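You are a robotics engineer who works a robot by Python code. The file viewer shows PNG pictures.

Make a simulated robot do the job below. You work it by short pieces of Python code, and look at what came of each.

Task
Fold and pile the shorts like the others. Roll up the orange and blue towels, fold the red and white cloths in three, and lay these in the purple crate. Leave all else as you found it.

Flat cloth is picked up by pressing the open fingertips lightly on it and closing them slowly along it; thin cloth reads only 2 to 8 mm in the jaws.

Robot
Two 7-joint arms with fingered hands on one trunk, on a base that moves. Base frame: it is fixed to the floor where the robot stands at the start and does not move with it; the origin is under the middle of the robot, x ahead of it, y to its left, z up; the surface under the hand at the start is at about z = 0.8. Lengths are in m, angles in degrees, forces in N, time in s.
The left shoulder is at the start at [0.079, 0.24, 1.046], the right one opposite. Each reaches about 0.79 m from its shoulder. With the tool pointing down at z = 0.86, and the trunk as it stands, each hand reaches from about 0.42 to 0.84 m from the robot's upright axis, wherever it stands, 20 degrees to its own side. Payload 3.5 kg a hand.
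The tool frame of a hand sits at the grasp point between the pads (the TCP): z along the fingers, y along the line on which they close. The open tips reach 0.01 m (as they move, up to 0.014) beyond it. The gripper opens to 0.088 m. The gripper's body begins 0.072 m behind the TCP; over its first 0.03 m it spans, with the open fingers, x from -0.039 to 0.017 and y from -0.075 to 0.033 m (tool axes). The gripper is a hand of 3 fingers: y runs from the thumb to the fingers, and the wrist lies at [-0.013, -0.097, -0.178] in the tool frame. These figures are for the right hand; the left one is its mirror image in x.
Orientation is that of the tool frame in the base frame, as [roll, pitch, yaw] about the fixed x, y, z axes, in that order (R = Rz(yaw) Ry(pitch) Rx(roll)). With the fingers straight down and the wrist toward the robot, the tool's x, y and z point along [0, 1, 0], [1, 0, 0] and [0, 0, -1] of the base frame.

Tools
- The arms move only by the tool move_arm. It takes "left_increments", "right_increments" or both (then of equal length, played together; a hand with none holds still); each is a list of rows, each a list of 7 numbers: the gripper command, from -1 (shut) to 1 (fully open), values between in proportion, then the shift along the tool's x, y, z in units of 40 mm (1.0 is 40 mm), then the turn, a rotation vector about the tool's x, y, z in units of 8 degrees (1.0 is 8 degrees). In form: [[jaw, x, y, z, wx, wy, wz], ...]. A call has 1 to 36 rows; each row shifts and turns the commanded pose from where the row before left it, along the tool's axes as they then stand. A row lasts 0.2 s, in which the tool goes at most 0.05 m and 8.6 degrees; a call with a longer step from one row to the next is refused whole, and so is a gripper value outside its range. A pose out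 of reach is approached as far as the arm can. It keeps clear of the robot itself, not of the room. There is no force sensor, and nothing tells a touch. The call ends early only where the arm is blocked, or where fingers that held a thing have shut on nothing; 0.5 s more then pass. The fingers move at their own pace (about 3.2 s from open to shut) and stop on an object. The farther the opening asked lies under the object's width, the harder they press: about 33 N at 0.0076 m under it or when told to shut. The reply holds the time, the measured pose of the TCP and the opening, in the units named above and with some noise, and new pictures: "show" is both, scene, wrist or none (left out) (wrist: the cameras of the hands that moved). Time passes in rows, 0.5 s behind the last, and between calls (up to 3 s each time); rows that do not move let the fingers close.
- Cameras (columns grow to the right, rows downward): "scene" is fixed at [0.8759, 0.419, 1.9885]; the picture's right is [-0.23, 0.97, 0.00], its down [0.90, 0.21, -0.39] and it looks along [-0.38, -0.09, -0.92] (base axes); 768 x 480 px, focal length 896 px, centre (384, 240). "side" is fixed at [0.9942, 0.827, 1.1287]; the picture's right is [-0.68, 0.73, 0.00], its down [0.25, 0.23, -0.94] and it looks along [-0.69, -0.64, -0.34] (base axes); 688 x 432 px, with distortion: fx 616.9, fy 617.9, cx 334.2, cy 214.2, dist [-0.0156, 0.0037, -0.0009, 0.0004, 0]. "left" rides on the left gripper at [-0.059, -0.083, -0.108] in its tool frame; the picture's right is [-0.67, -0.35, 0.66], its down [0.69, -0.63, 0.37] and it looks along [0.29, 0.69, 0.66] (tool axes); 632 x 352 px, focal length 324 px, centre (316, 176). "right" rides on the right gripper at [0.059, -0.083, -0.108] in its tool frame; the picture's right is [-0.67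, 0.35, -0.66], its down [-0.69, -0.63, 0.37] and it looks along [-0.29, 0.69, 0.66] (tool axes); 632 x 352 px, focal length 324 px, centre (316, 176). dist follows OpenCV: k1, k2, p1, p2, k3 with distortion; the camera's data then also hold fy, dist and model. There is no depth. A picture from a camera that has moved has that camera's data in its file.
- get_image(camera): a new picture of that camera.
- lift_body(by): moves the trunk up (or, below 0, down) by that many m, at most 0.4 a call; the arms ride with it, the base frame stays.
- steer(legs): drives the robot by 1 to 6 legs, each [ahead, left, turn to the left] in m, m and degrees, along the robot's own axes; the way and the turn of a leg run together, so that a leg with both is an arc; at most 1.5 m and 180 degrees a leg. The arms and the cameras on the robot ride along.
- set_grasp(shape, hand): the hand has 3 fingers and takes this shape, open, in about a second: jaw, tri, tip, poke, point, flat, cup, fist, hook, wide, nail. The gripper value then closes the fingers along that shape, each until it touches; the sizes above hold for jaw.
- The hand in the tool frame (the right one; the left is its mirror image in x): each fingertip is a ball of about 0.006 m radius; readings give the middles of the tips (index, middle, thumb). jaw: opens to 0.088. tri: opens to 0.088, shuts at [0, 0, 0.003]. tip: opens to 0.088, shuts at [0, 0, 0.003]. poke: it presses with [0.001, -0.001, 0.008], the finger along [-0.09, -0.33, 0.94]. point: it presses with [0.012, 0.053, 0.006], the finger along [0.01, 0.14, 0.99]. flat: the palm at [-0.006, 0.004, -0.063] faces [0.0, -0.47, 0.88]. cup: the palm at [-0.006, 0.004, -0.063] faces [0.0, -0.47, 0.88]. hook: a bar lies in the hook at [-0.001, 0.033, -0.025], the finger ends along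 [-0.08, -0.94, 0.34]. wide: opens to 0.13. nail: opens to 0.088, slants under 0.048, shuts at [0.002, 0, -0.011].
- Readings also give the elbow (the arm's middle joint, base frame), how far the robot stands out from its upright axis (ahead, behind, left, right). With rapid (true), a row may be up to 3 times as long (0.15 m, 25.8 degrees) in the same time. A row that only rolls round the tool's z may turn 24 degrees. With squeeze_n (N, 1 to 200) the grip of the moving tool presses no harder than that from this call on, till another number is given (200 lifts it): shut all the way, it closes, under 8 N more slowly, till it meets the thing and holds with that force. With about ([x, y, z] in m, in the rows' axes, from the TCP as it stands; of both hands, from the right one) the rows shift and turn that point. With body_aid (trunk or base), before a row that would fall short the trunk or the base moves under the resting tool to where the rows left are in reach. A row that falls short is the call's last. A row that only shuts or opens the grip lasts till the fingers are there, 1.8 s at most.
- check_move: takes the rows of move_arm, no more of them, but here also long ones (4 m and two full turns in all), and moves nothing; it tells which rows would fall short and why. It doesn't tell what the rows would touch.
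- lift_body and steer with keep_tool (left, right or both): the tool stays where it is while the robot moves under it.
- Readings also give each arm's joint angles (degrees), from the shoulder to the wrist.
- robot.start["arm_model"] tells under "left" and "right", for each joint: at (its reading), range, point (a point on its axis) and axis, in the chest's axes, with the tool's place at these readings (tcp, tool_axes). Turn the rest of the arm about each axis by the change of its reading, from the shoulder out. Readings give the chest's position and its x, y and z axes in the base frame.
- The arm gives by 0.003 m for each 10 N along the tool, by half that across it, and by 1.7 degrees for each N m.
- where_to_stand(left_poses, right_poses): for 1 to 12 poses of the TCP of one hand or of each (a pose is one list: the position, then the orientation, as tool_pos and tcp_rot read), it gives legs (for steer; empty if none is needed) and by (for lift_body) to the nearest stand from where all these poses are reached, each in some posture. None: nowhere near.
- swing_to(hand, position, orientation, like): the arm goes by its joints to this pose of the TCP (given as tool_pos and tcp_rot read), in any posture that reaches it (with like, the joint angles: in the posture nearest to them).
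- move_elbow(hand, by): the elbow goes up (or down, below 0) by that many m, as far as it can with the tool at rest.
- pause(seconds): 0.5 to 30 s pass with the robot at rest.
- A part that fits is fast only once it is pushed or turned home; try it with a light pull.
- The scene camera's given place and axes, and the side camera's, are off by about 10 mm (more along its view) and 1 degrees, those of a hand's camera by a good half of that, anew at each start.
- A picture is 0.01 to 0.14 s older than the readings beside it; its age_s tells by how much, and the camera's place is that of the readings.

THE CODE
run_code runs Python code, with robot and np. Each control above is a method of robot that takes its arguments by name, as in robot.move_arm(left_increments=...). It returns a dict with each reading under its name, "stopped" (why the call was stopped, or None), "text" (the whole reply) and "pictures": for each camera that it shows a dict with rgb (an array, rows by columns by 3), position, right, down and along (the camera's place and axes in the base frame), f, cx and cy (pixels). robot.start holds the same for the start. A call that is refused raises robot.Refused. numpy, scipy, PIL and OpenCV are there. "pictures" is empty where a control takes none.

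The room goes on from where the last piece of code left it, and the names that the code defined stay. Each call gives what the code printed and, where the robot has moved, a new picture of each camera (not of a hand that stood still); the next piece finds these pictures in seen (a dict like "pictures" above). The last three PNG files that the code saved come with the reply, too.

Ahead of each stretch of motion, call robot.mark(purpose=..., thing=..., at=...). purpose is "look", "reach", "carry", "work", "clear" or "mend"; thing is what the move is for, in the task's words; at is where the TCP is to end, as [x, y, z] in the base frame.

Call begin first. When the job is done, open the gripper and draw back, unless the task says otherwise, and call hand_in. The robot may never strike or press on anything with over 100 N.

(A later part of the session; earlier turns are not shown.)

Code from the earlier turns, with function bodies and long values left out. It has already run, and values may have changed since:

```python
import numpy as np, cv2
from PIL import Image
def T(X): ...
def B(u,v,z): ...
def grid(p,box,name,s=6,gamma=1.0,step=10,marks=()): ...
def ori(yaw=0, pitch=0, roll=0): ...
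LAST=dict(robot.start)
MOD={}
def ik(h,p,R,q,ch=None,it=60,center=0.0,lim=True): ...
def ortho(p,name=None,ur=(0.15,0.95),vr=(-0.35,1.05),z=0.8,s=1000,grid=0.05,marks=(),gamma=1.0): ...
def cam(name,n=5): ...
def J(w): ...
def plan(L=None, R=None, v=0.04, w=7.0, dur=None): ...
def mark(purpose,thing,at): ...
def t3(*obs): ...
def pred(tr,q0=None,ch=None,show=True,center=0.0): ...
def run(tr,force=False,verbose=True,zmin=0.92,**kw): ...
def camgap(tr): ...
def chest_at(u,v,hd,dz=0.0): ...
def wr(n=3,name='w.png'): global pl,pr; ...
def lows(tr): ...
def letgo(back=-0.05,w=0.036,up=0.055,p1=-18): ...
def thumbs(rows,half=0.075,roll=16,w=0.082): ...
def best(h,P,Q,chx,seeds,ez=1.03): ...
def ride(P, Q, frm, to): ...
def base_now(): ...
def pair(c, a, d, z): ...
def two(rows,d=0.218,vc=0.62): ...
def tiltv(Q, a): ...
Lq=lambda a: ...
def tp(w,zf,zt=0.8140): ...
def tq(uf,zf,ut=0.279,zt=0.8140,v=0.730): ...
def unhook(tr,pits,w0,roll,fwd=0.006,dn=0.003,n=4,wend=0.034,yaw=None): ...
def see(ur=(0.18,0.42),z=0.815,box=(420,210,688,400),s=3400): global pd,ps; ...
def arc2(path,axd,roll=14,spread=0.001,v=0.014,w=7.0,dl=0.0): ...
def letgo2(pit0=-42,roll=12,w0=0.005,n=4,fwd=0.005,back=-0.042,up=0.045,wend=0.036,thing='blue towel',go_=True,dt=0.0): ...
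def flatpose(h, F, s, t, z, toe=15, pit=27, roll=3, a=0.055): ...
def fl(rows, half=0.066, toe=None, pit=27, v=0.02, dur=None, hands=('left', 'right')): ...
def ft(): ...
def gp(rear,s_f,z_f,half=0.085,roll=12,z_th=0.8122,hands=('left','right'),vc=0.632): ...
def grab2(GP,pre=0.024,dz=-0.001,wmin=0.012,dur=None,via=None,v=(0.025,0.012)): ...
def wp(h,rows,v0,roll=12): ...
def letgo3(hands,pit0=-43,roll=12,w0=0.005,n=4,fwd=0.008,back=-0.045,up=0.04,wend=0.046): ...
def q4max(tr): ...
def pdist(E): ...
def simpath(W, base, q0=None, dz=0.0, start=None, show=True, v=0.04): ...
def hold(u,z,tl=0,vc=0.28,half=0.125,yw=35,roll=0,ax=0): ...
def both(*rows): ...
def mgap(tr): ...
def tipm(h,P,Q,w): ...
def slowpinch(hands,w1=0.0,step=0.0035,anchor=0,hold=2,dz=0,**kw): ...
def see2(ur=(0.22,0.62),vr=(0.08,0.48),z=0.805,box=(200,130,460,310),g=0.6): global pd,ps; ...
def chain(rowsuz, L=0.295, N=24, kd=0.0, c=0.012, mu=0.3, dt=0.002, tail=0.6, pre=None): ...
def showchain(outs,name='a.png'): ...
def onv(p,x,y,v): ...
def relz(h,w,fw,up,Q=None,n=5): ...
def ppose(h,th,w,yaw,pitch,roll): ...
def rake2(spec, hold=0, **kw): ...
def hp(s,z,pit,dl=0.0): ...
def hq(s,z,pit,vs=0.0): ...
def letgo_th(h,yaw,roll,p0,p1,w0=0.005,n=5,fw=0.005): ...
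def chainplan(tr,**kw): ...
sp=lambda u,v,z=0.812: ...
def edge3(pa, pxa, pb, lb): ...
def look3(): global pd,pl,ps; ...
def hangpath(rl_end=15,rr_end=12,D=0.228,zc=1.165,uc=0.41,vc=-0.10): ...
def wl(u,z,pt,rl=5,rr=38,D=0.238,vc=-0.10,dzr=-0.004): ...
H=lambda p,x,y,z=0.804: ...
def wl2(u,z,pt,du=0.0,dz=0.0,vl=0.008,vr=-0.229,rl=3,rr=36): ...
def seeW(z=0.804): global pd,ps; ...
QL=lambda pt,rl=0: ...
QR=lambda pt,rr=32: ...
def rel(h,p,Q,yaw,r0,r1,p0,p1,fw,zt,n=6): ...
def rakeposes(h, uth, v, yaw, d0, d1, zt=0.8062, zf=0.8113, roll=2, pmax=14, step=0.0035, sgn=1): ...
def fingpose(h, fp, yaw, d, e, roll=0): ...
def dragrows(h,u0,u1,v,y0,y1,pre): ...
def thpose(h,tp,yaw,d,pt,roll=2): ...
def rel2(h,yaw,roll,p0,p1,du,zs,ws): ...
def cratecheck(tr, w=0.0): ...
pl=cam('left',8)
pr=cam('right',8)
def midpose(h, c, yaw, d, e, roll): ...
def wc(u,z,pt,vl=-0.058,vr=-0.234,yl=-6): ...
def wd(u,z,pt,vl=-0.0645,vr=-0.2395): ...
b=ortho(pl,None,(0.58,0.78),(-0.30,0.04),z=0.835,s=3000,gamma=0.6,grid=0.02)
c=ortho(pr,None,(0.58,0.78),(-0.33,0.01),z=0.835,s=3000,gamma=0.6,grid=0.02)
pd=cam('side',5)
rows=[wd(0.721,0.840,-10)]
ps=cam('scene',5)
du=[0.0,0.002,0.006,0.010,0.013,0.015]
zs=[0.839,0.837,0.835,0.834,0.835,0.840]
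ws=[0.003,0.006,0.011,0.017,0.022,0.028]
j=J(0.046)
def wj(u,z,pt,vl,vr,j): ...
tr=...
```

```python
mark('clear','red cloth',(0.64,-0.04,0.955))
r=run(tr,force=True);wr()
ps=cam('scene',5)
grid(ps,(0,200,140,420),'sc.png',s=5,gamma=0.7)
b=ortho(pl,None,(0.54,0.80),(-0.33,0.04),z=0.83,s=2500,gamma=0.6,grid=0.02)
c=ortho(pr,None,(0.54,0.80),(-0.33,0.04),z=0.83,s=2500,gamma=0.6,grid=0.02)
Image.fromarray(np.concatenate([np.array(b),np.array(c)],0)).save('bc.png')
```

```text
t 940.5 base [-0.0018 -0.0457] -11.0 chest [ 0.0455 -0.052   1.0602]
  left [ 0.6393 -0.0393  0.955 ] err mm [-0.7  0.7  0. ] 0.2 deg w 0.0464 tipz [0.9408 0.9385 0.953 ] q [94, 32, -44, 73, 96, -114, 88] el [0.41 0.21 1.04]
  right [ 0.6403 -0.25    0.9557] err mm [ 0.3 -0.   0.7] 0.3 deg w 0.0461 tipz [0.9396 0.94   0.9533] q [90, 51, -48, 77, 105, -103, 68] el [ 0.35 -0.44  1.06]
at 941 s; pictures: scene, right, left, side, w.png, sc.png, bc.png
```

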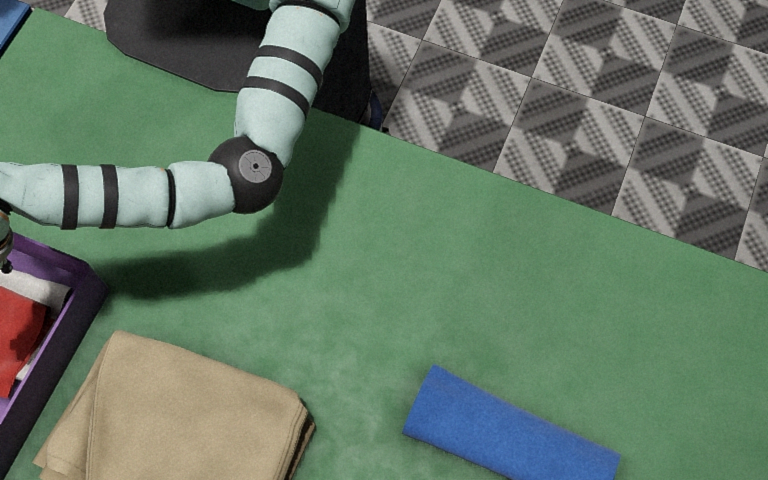

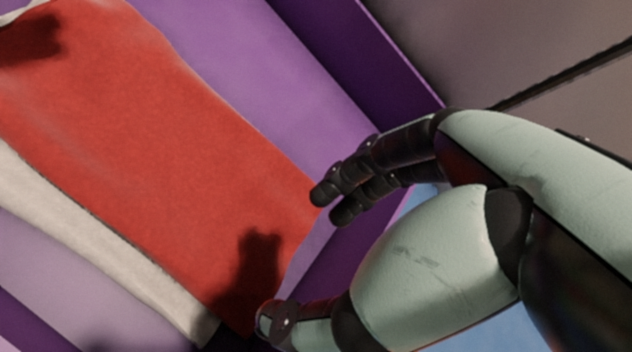

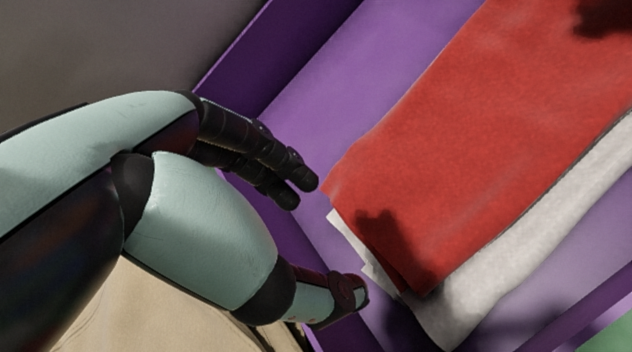

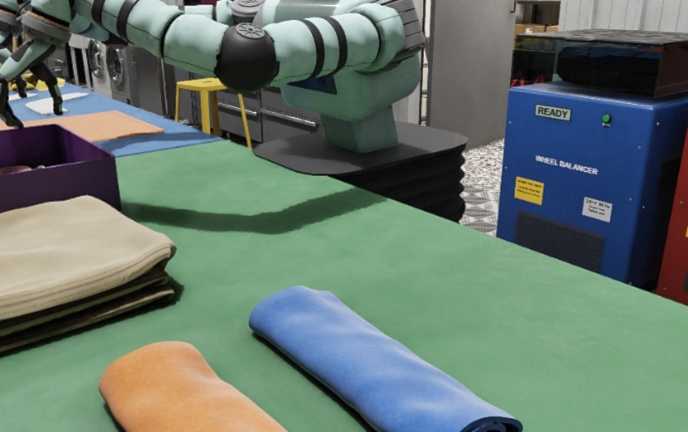

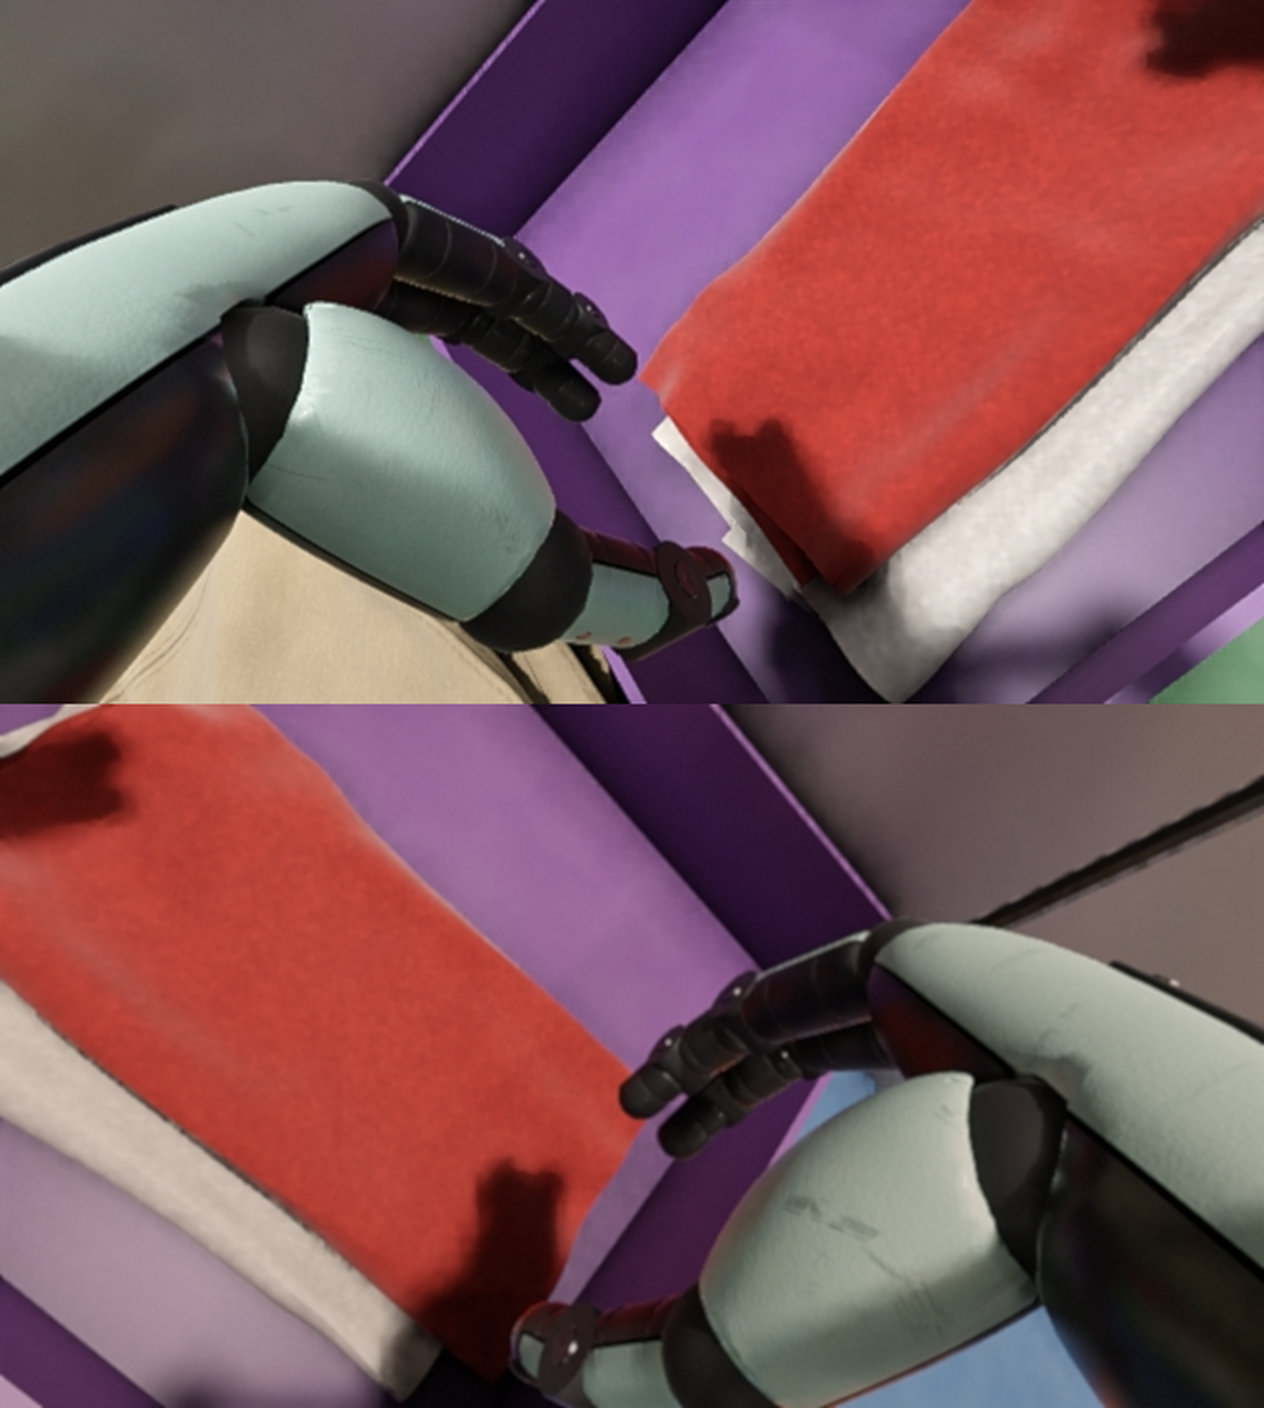

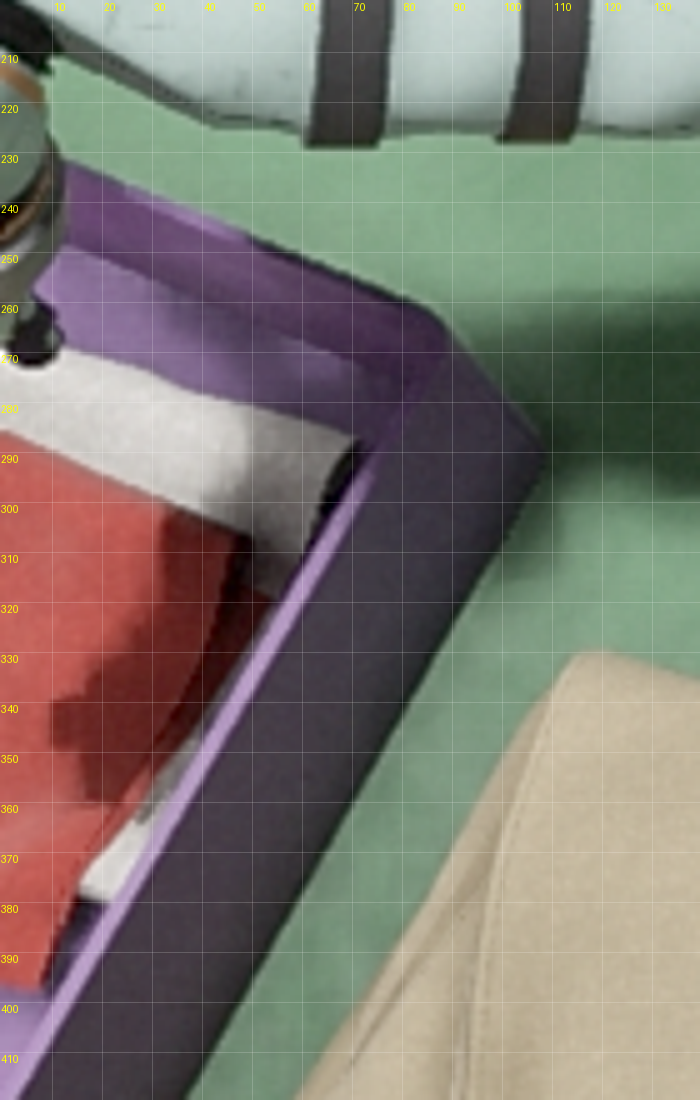

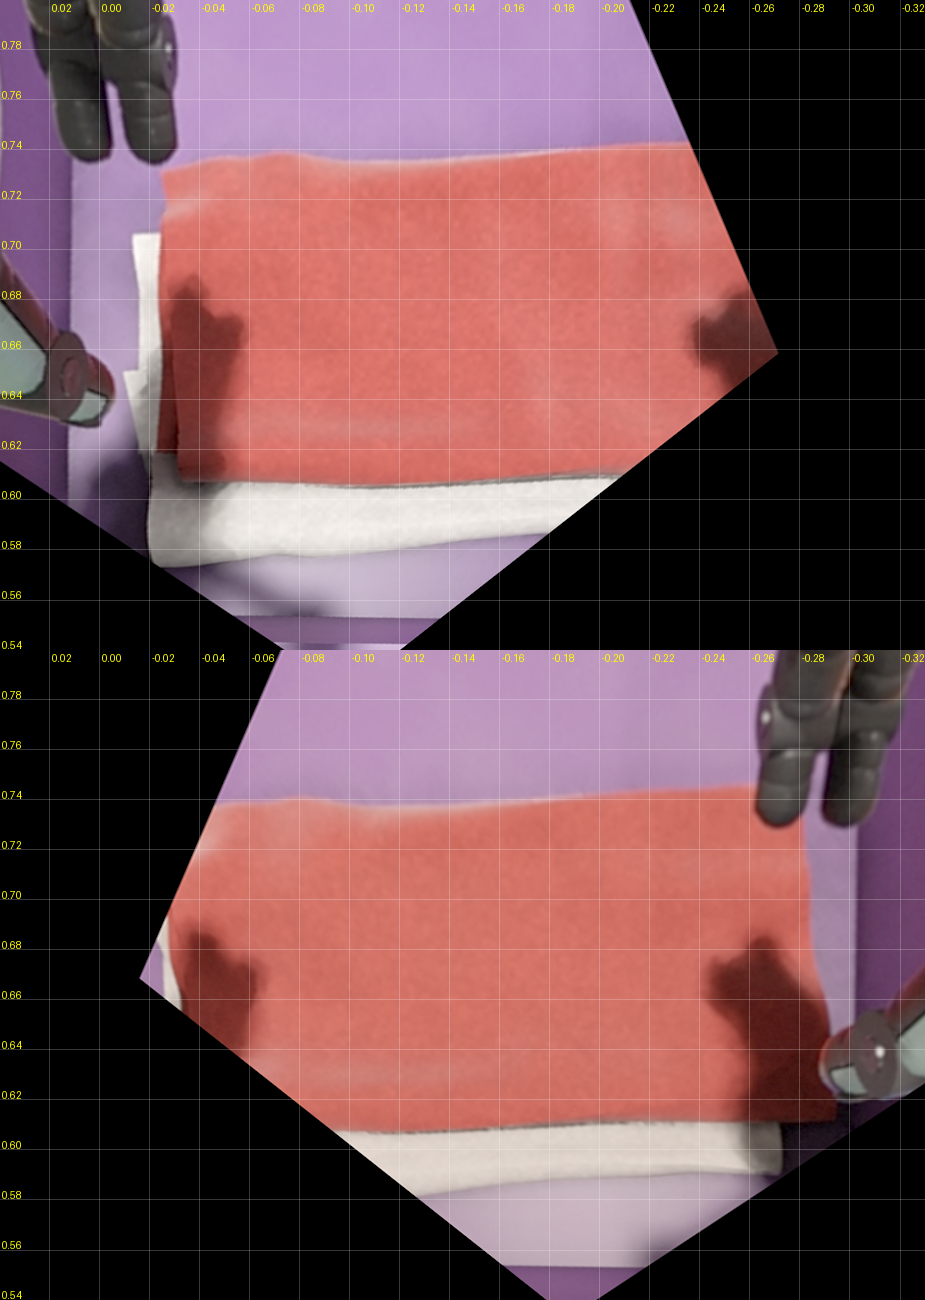

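```python
grid(pl,(290,160,480,352),'a.png',s=5,gamma=0.6,step=20)
print('far-left',t3((ps,7.5,397),(pl,320.5,189.5)))
print('hinge left',t3((ps,48,305.5),(pl,422,297)))
print('white far-left',t3((ps,23,379.5),(pl,326,217)))
print('white near-left',t3((ps,70,287),(pl,449,350)))
print('I corner',t3((ps,54,318),(pl,400,293)))
ch=chest_at(-0.0018,-0.0457,-11.0,0)
import itertools
def tryik(h,u,v,z,yw,pt,rl):
    q,e=ik(h,B(u,v,z),ori(yw,pt,rl),np.array(LAST[h+'_joints']) if h+'_joints' in LAST else None,ch)[:2]
    return np.round(q),np.round(e,4)
print([k for k in LAST.keys()])
```

```text
[ 0.7399 -0.0216  0.8134] [[0.3, -0.1], [-0.0, -0.4]]
far-left [ 0.7399 -0.0216  0.8134]
[ 0.6096 -0.0315  0.8226] [[0.5, -0.4], [-0.4, -1.1]]
hinge left [ 0.6096 -0.0315  0.8226]
[ 0.7117 -0.0112  0.8198] [[0.8, -0.3], [-0.1, -1.2]]
white far-left [ 0.7117 -0.0112  0.8198]
[ 0.5743 -0.0205  0.8157] [[-0.0, 0.0], [0.0, 0.1]]
white near-left [ 0.5743 -0.0205  0.8157]
[ 0.6219 -0.0188  0.8153] [[-0.1, 0.0], [0.0, 0.1]]
I corner [ 0.6219 -0.0188  0.8153]
['stopped', 'text', 'clock', 'left_tool_pos', 'left_tcp_rot', 'left_width', 'left_shape', 'left_fingertips', 'left_joint angles', 'left_elbow', 'right_tool_pos', 'right_tcp_rot', 'right_width', 'right_shape', 'right_fingertips', 'right_joint angles', 'right_elbow', "left joints allow a turn about the tool's z of", "right joints allow a turn about the tool's z of", 'trunk travel left (down, up)', 'robot x, y, heading', 'stands out', 'chest position', 'chest axes', 'pictures']
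at 941 s; pictures: a.png
```

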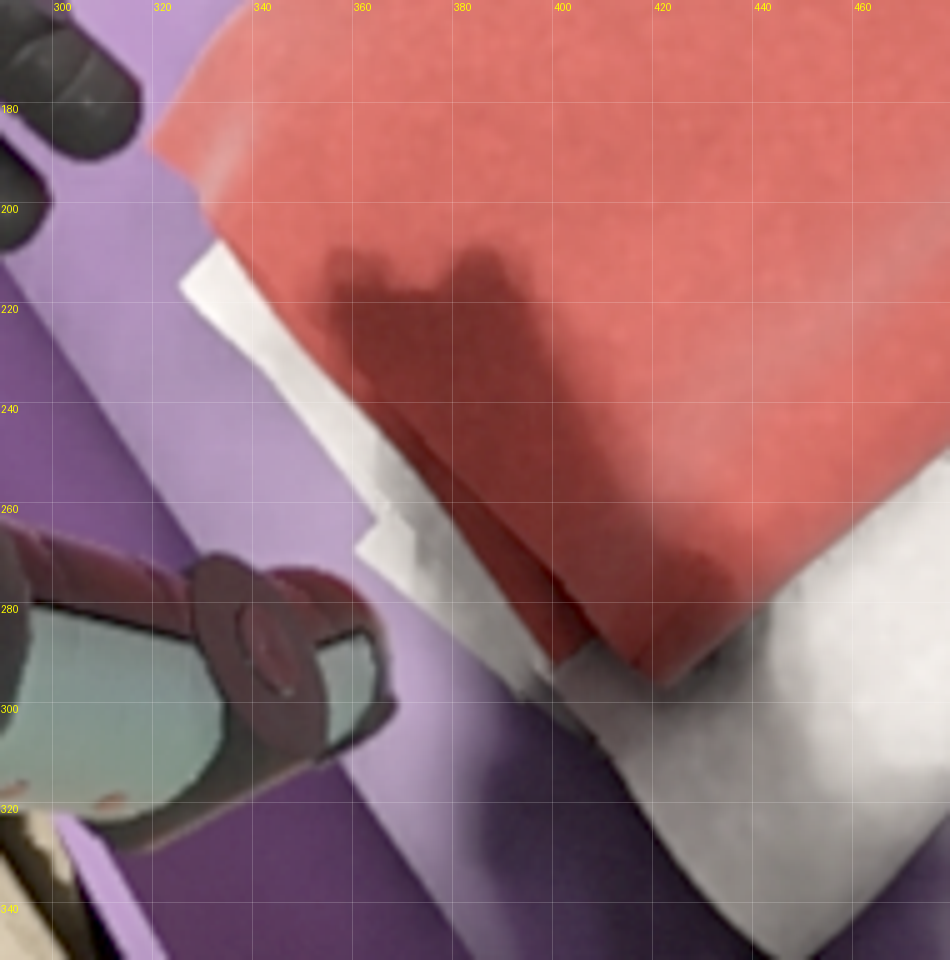

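```python
G={'left':(0.737,-0.070,-8),'right':(0.744,-0.243,5)}
st={h:midpose(h,(u,v,0.8135),yw,0.040,8,4) for h,(u,v,yw) in G.items()}
a,b=T(st['left'][0]),T(st['right'][0])
tr=plan(L=[(a+np.array([-0.004,0,0.035]),st['left'][1],st['left'][2]),(a,st['left'][1],st['left'][2])],R=[(b+np.array([-0.004,0,0.035]),st['right'][1],st['right'][2]),(b,st['right'][1],st['right'][2])],v=[0.025,0.011])
print(len(tr['left']),round(mgap(tr),3),camgap(tr).min().round(3),lows(tr),cratecheck(tr));pred(tr)
def wd(u,z,pt,vl=-0.068,vr=-0.243): return wc(u,z,pt,vl,vr)
t2=tr
for w in [wd(0.70,0.92,0),wd(0.62,1.06,4),wd(0.56,1.11,8),wd(0.49,1.09,4),wd(0.47,1.01,-2),wd(0.42,0.965,-8),wd(0.39,0.94,-12),wd(0.44,0.885,-12),wd(0.47,0.83,-10)]:
    t2=chainplan(t2,**both(w),v=0.03)
    print(w[0][0],round(mgap({h:x[-1:] for h,x in t2.items()}),3),q4max(t2),cratecheck({h:x[-1:] for h,x in t2.items()})['right']);pred(t2)
print(MOD['left'][5])
```

```text
12 0.023 0.079 {'left': np.float64(0.8055), 'right': np.float64(0.8055)} {'left': (np.float64(0.0415), ('left', 11, 12)), 'right': (np.float64(0.0277), ('right', 11, 12))}
 pred left q [99, 6, -49, 11, 74, -66, 40] el end [0.4  0.07 1.03] min z 1.03 v 0.07..0.20 err 0.0023
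 pred right q [89, 28, -49, 33, 82, -71, 34] el end [ 0.39 -0.33  1.01] min z 1.01 v -0.44..-0.33 err 0.0003
(0.7, -0.068, 0.92) 0.038 {'left': np.float64(70.8), 'right': np.float64(75.3)} (np.float64(0.0602), ('right', 0, 1))
 pred left q [143, 147, 131, 2, 121, -97, -172] el end [-0.01  0.44  1.01] min z 1.01 v -0.02..0.46 err 1.4133
 pred right q [86, 46, -46, 70, 85, -83, 56] el end [ 0.36 -0.42  1.03] min z 1.01 v -0.44..-0.33 err 0.0003
(0.62, -0.068, 1.06) 0.04 {'left': np.float64(70.8), 'right': np.float64(91.8)} (np.float64(0.1688), ('near', 0, 2))
 pred left q [170, 147, 131, 2, 102, -100, -172] el end [0.07 0.44 0.96] min z 0.96 v -0.02..0.46 err 1.4305
 pred right q [95, 59, -43, 92, 101, -100, 75] el end [ 0.34 -0.47  1.1 ] min z 1.01 v -0.47..-0.33 err 0.0003
(0.56, -0.068, 1.11) 0.042 {'left': np.float64(70.8), 'right': np.float64(105.0)} (np.float64(0.2112), ('near', 0, 2))
 pred left q [170, 147, 98, 2, 68, -73, -172] el end [0.05 0.44 0.96] min z 0.96 v -0.02..0.46 err 1.4305
 pred right q [98, 68, -42, 105, 108, -105, 84] el end [ 0.31 -0.5   1.13] min z 1.01 v -0.50..-0.33 err 0.0003
(0.49, -0.068, 1.09) 0.04 {'left': np.float64(70.8), 'right': np.float64(119.2)} (np.float64(0.1974), ('near', 0, 1))
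 pred left q [170, 147, 114, 2, 85, -106, -172] el end [0.06 0.44 0.96] min z 0.96 v -0.02..0.46 err 1.4305
 pred right q [98, 76, -42, 119, 117, -106, 94] el end [ 0.28 -0.52  1.14] min z 1.01 v -0.52..-0.33 err 0.0003
(0.47, -0.068, 1.01) 0.037 {'left': np.float64(70.8), 'right': np.float64(126.9)} (np.float64(0.1243), ('near', 0, 1))
 pred left q [170, 147, 104, 2, 71, -36, -172] el end [0.05 0.44 0.96] min z 0.96 v -0.02..0.46 err 1.4305
 pred right q [88, 77, -44, 127, 112, -102, 96] el end [ 0.27 -0.53  1.11] min z 1.01 v -0.53..-0.33 err 0.0003
(0.42, -0.068, 0.965) 0.035 {'left': np.float64(70.8), 'right': np.float64(136.1)} (np.float64(0.1123), ('near', 0, 4))
 pred left q [170, 147, 111, 2, 80, -102, -172] el end [0.06 0.44 0.96] min z 0.96 v -0.02..0.46 err 1.4305
 pred right q [84, 81, -46, 136, 113, -100, 102] el end [ 0.25 -0.55  1.1 ] min z 1.01 v -0.55..-0.33 err 0.0003
(0.39, -0.068, 0.94) 0.033 {'left': np.float64(70.8), 'right': np.float64(140.8)} (np.float64(0.121), ('near', 0, 6))
 pred left q [170, 147, 116, 2, 83, -23, -172] el end [0.06 0.44 0.96] min z 0.96 v -0.02..0.46 err 1.4305
 pred right q [82, 82, -47, 141, 114, -99, 105] el end [ 0.25 -0.55  1.1 ] min z 1.01 v -0.55..-0.33 err 0.0003
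(0.44, -0.068, 0.885) 0.033 {'left': np.float64(70.8), 'right': np.float64(140.8)} (np.float64(0.0502), ('near', 0, 6))
 pred left q [170, 147, 110, 2, 76, -95, -172] el end [0.06 0.44 0.96] min z 0.96 v -0.02..0.46 err 1.4305
 pred right q [74, 74, -50, 132, 100, -96, 98] el end [ 0.27 -0.54  1.05] min z 1.01 v -0.55..-0.33 err 0.0003
(0.47, -0.068, 0.83) 0.034 {'left': np.float64(70.8), 'right': np.float64(140.8)} (np.float64(0.0169), ('near', 0, 6))
 pred left q [170, 147, 128, 2, 100, -100, -172] el end [0.06 0.44 0.96] min z 0.96 v -0.02..0.46 err 1.4305
 pred right q [66, 69, -52, 126, 86, -90, 92] el end [ 0.27 -0.53  1.01] min z 1.01 v -0.55..-0.33 err 0.0003
[[ -66.  170.]
 [ -23.  147.]
 [-147.  147.]
 [   2.  144.]
 [-164.  164.]
 [-164.  164.]
 [-172.  172.]]
at 941 s; pictures: none, as the robot has not moved
```

```python
G={'left':(0.738,-0.078,-11,4,6),'right':(0.745,-0.250,5,7,4)}
st={h:midpose(h,(u,v,0.8128),yw,0.037,e,rl) for h,(u,v,yw,e,rl) in G.items()}
a,b=T(st['left'][0]),T(st['right'][0]);print(a,b)
full=plan(L=[(a+np.array([-0.004,0,0.03]),st['left'][1],st['left'][2]),(a,st['left'][1],st['left'][2])],R=[(b+np.array([-0.004,0,0.03]),st['right'][1],st['right'][2]),(b,st['right'][1],st['right'][2])],v=[0.025,0.011])
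print(len(full['left']),round(mgap(full),3),camgap(full).min().round(3),lows(full),cratecheck(full));q=pred(full)
```

```text
[ 0.738  -0.0797  0.8152] [ 0.7453 -0.2482  0.8151]
11 0.034 0.09 {'left': np.float64(0.805), 'right': np.float64(0.8049)} {'left': (np.float64(0.0379), ('left', 10, 12)), 'right': (np.float64(0.0219), ('right', 10, 12))}
 pred left q [93, 11, -47, 28, 68, -66, 46] el end [0.4  0.11 1.01] min z 1.01 v 0.11..0.20 err 0.0001
 pred right q [88, 29, -48, 35, 81, -70, 34] el end [ 0.39 -0.34  1.01] min z 1.01 v -0.44..-0.34 err 0.0003
at 941 s; pictures: none, as the robot has not moved
```

```python
off=np.array([-0.002,0,0.022])
tr=plan(L=[(a+np.array([-0.02,0.003,0.06]),st['left'][1],st['left'][2]),(a+off,st['left'][1],st['left'][2])],R=[(b+np.array([-0.02,0,0.06]),st['right'][1],st['right'][2]),(b+off,st['right'][1],st['right'][2])],v=[0.025,0.015])
mark('mend','red cloth',tuple(a))
r=run(tr,force=True,squeeze_n=25);wr()
b_=ortho(pl,None,(0.66,0.80),(-0.20,0.01),z=0.814,s=4000,gamma=0.6,grid=0.02)
c_=ortho(pr,None,(0.66,0.80),(-0.32,-0.11),z=0.814,s=4000,gamma=0.6,grid=0.02)
Image.fromarray(np.concatenate([np.array(b_)[:,:840],np.array(c_)[:,:840]],0)).save('bc.png')
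```

```text
t 943.8 base [-0.0018 -0.0457] -11.0 chest [ 0.0457 -0.0521  1.0602]
  left [ 0.7359 -0.078   0.8375] err mm [-0.1  1.7  0.3] 0.2 deg w 0.0237 tipz [0.8278 0.8258 0.8292] q [92, 15, -46, 36, 68, -72, 51] el [0.41 0.12 1.01]
  right [ 0.7438 -0.2483  0.8373] err mm [ 0.5 -0.1  0.2] 0.2 deg w 0.024 tipz [0.8256 0.8268 0.8305] q [88, 32, -48, 40, 82, -74, 38] el [ 0.38 -0.35  1.01]
at 944 s; pictures: scene, right, left, side, w.png, bc.png
```

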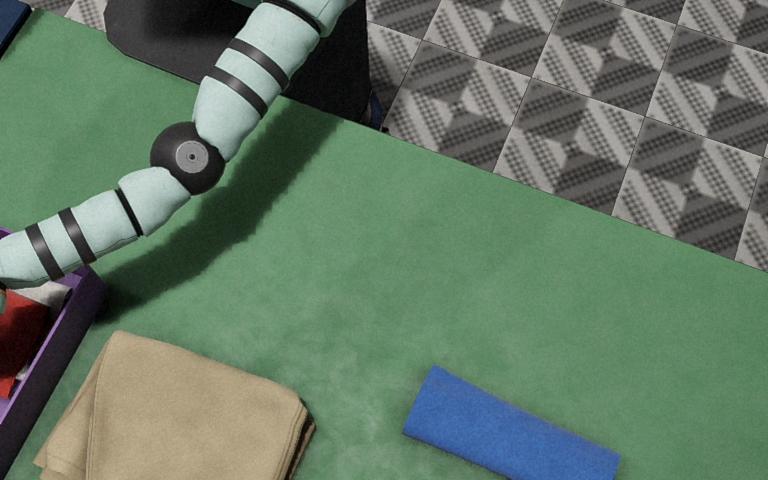

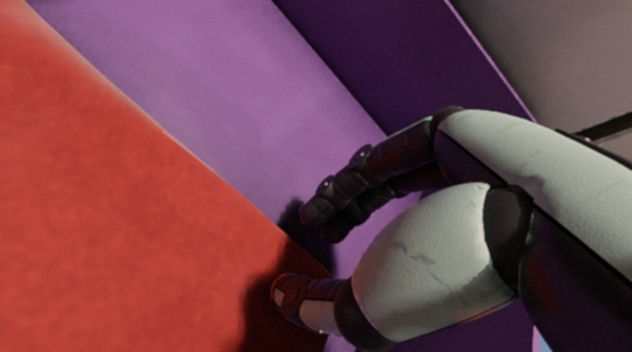

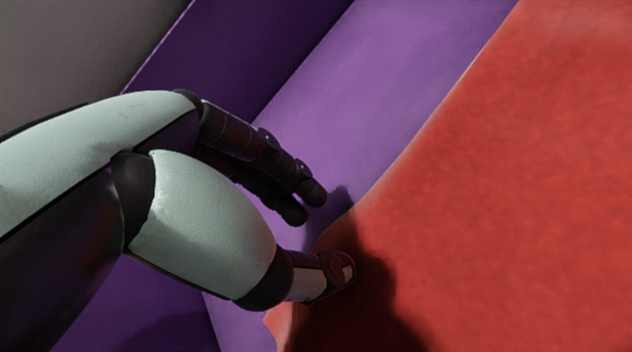

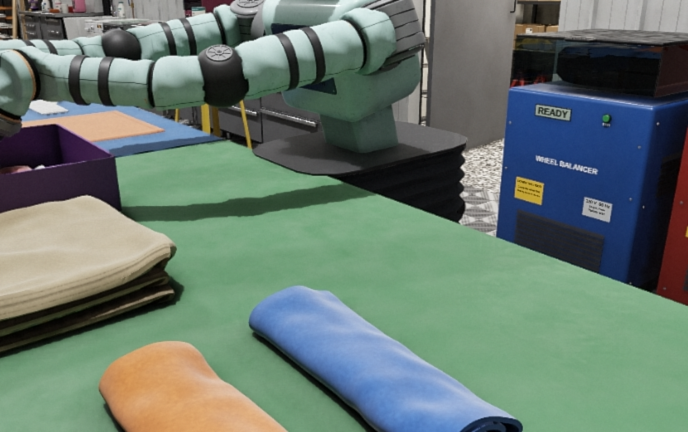

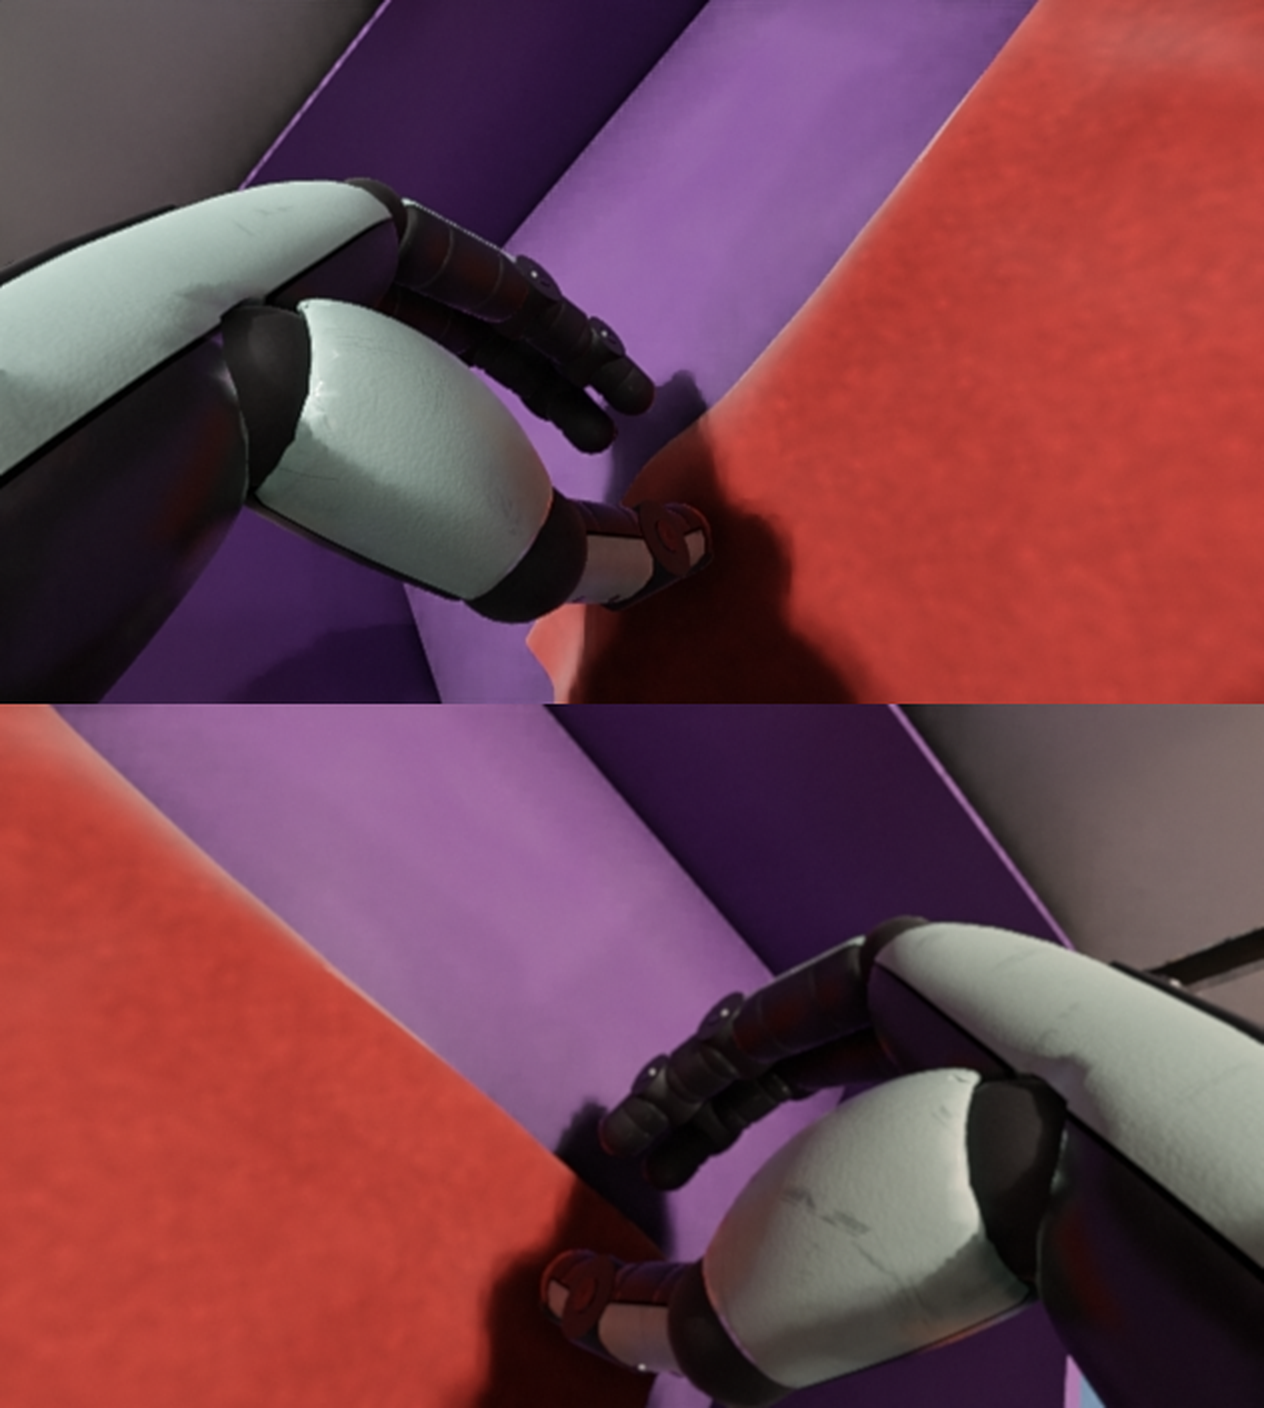

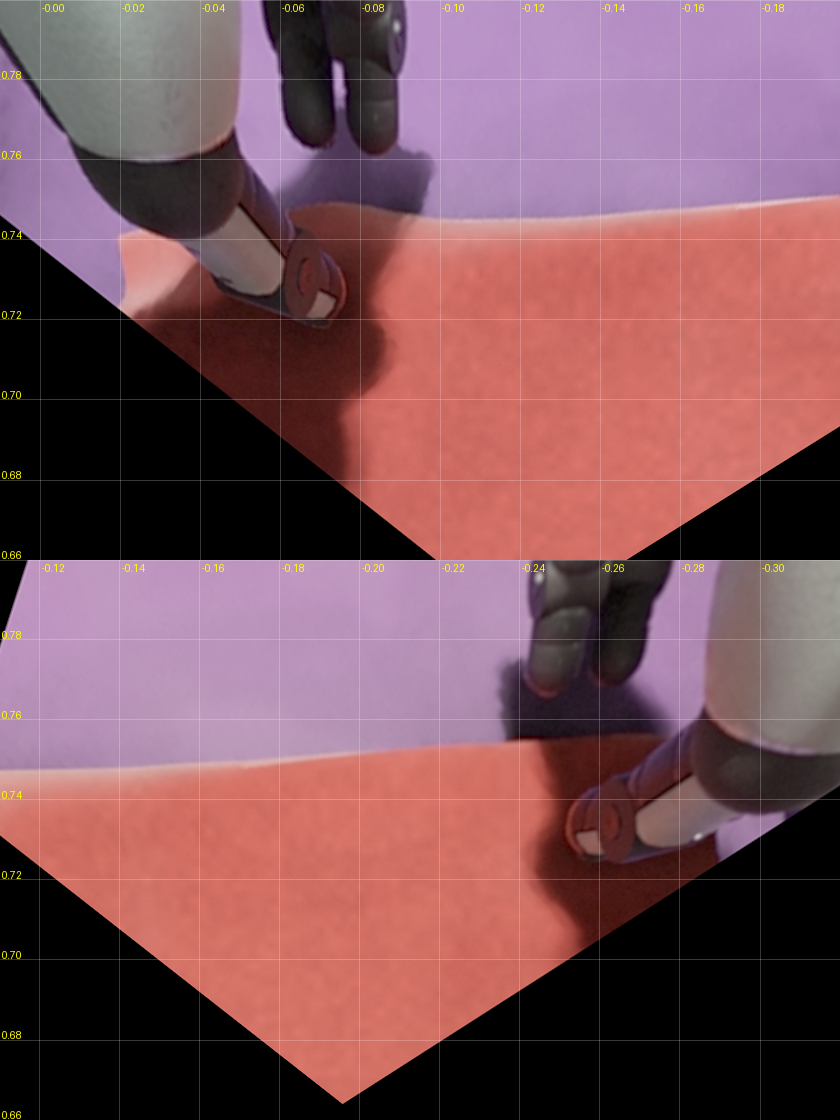

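```python
G={'left':(0.7395,-0.080,-11,4,6),'right':(0.7465,-0.248,5,7,4)}
st={h:midpose(h,(u,v,0.8112+0.0185*np.sin(np.radians(e))),yw,0.037,e,rl) for h,(u,v,yw,e,rl) in G.items()}
tr=plan(L=[(T(st['left'][0]),st['left'][1],st['left'][2])],R=[(T(st['right'][0]),st['right'][1],st['right'][2])],v=0.011)
for h,(u,v,yw,e0,rl) in G.items():
    x=[]
    for k,d in enumerate((0.034,0.031,0.027,0.023,0.0195,0.0165)):
        e=e0+(k+1)*(0.6 if h=='left' else 0.7);s=0.0185-0.6*(0.037-d)
        x.append(fingpose(h,(u+s*np.cos(np.radians(yw)),v+s*np.sin(np.radians(yw)),0.8111),yw,d,e,rl))
    tr[h]=list(tr[h])+x+[(x[-1][0],x[-1][1],-1)]*3
print(len(tr['left']),round(mgap(tr),3),camgap(tr).min().round(3),lows(tr),cratecheck(tr));q=pred(tr)
mark('mend','red cloth',tuple(T(tr['left'][-1][0])))
r=run(tr,force=True,squeeze_n=25);wr()
```

```text
13 0.029 0.085 {'left': np.float64(0.8043), 'right': np.float64(0.8046)} {'left': (np.float64(0.0393), ('left', 3, 12)), 'right': (np.float64(0.0237), ('right', 3, 12))}
 pred left q [96, 8, -45, 19, 70, -65, 41] el end [0.4  0.08 1.02] min z 1.01 v 0.08..0.11 err 0.0003
 pred right q [90, 26, -47, 28, 82, -71, 31] el end [ 0.39 -0.32  1.01] min z 1.01 v -0.35..-0.32 err 0.0002
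t 948.0 base [-0.0018 -0.0457] -11.0 chest [ 0.0457 -0.0521  1.0602]
  left [ 0.7375 -0.0795  0.8146] err mm [-0.1  1.9 -0. ] 0.3 deg w 0.0 tipz [0.8061 0.8056 0.8077] q [94, 11, -45, 26, 68, -68, 45] el [0.4  0.1  1.01]
  right [ 0.7452 -0.2465  0.8155] err mm [ 0.2 -0.2  0.5] 0.1 deg w 0.0032 tipz [0.8058 0.8055 0.8099] q [89, 28, -47, 31, 82, -73, 33] el [ 0.39 -0.33  1.01]
at 948 s; pictures: scene, right, left, side, w.png
```

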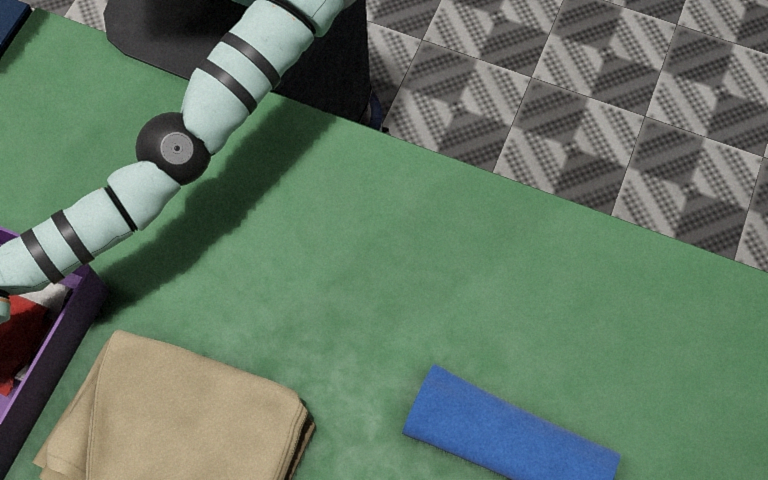

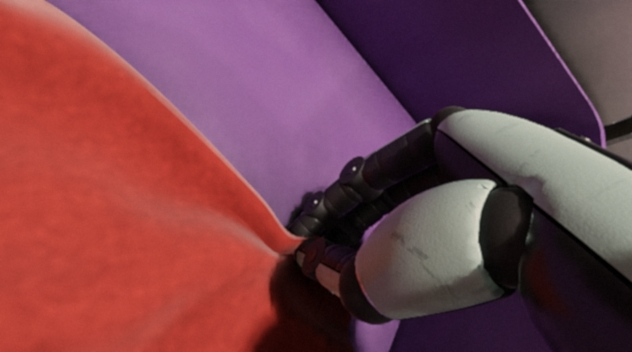

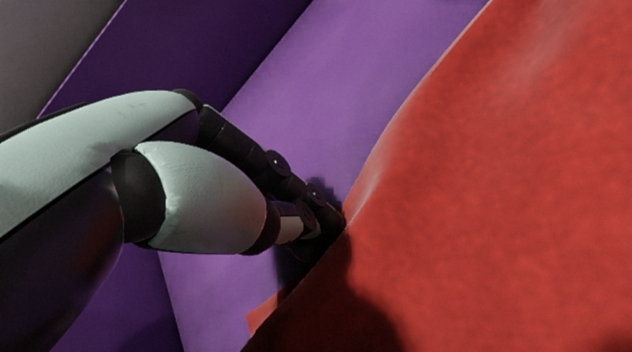

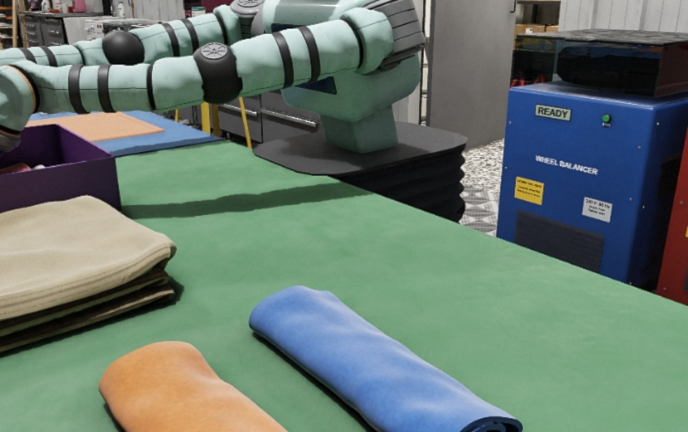

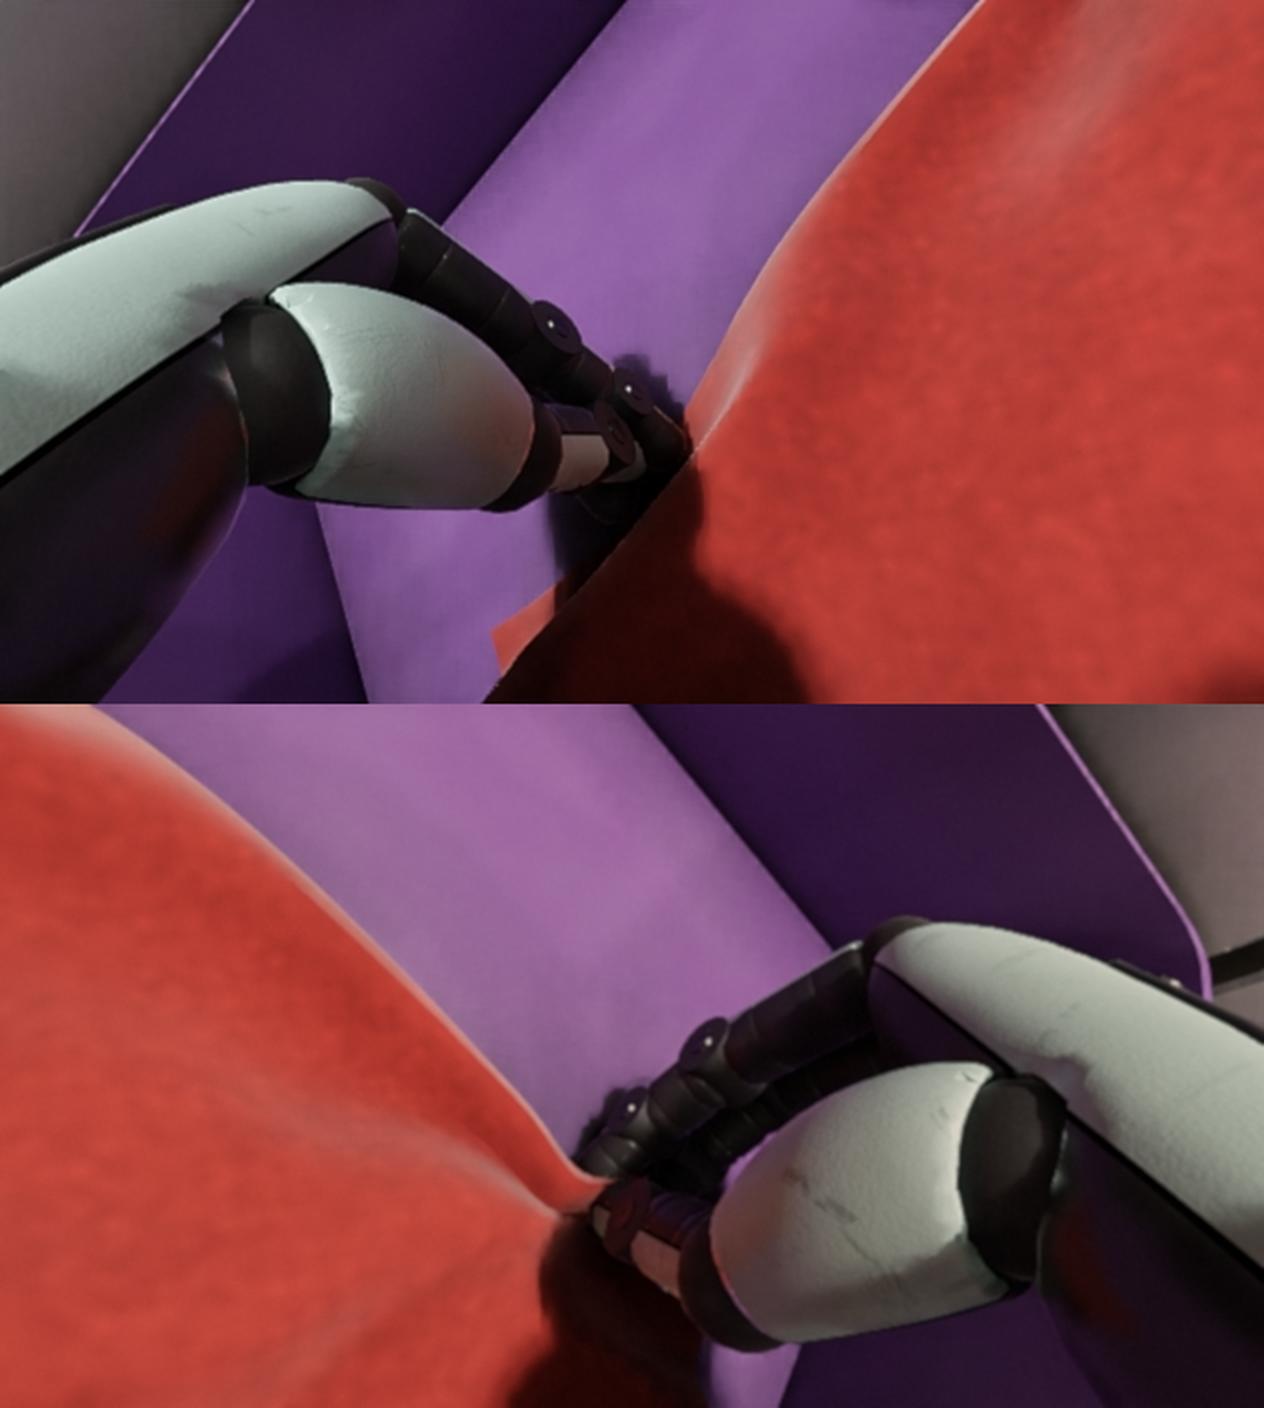

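```python
b_=ortho(pl,None,(0.65,0.79),(-0.20,0.01),z=0.818,s=4500,gamma=0.5,grid=0.02)
b_.save('b.png')
grid(pl,(220,120,440,352),'a.png',s=4.5,gamma=0.45,step=20)
ps=cam('scene',6);grid(ps,(0,300,70,420),'sc.png',s=8,gamma=0.6,step=10)
print([np.round(T(x),4) for x in LAST['left_fingertips']])
```

```text
[array([-0.0048,  0.0003,  0.003 ]), array([ 0.0104, -0.0001,  0.002 ]), array([0.0003, 0.0026, 0.0007])]
at 951 s; pictures: b.png, a.png, sc.png
```

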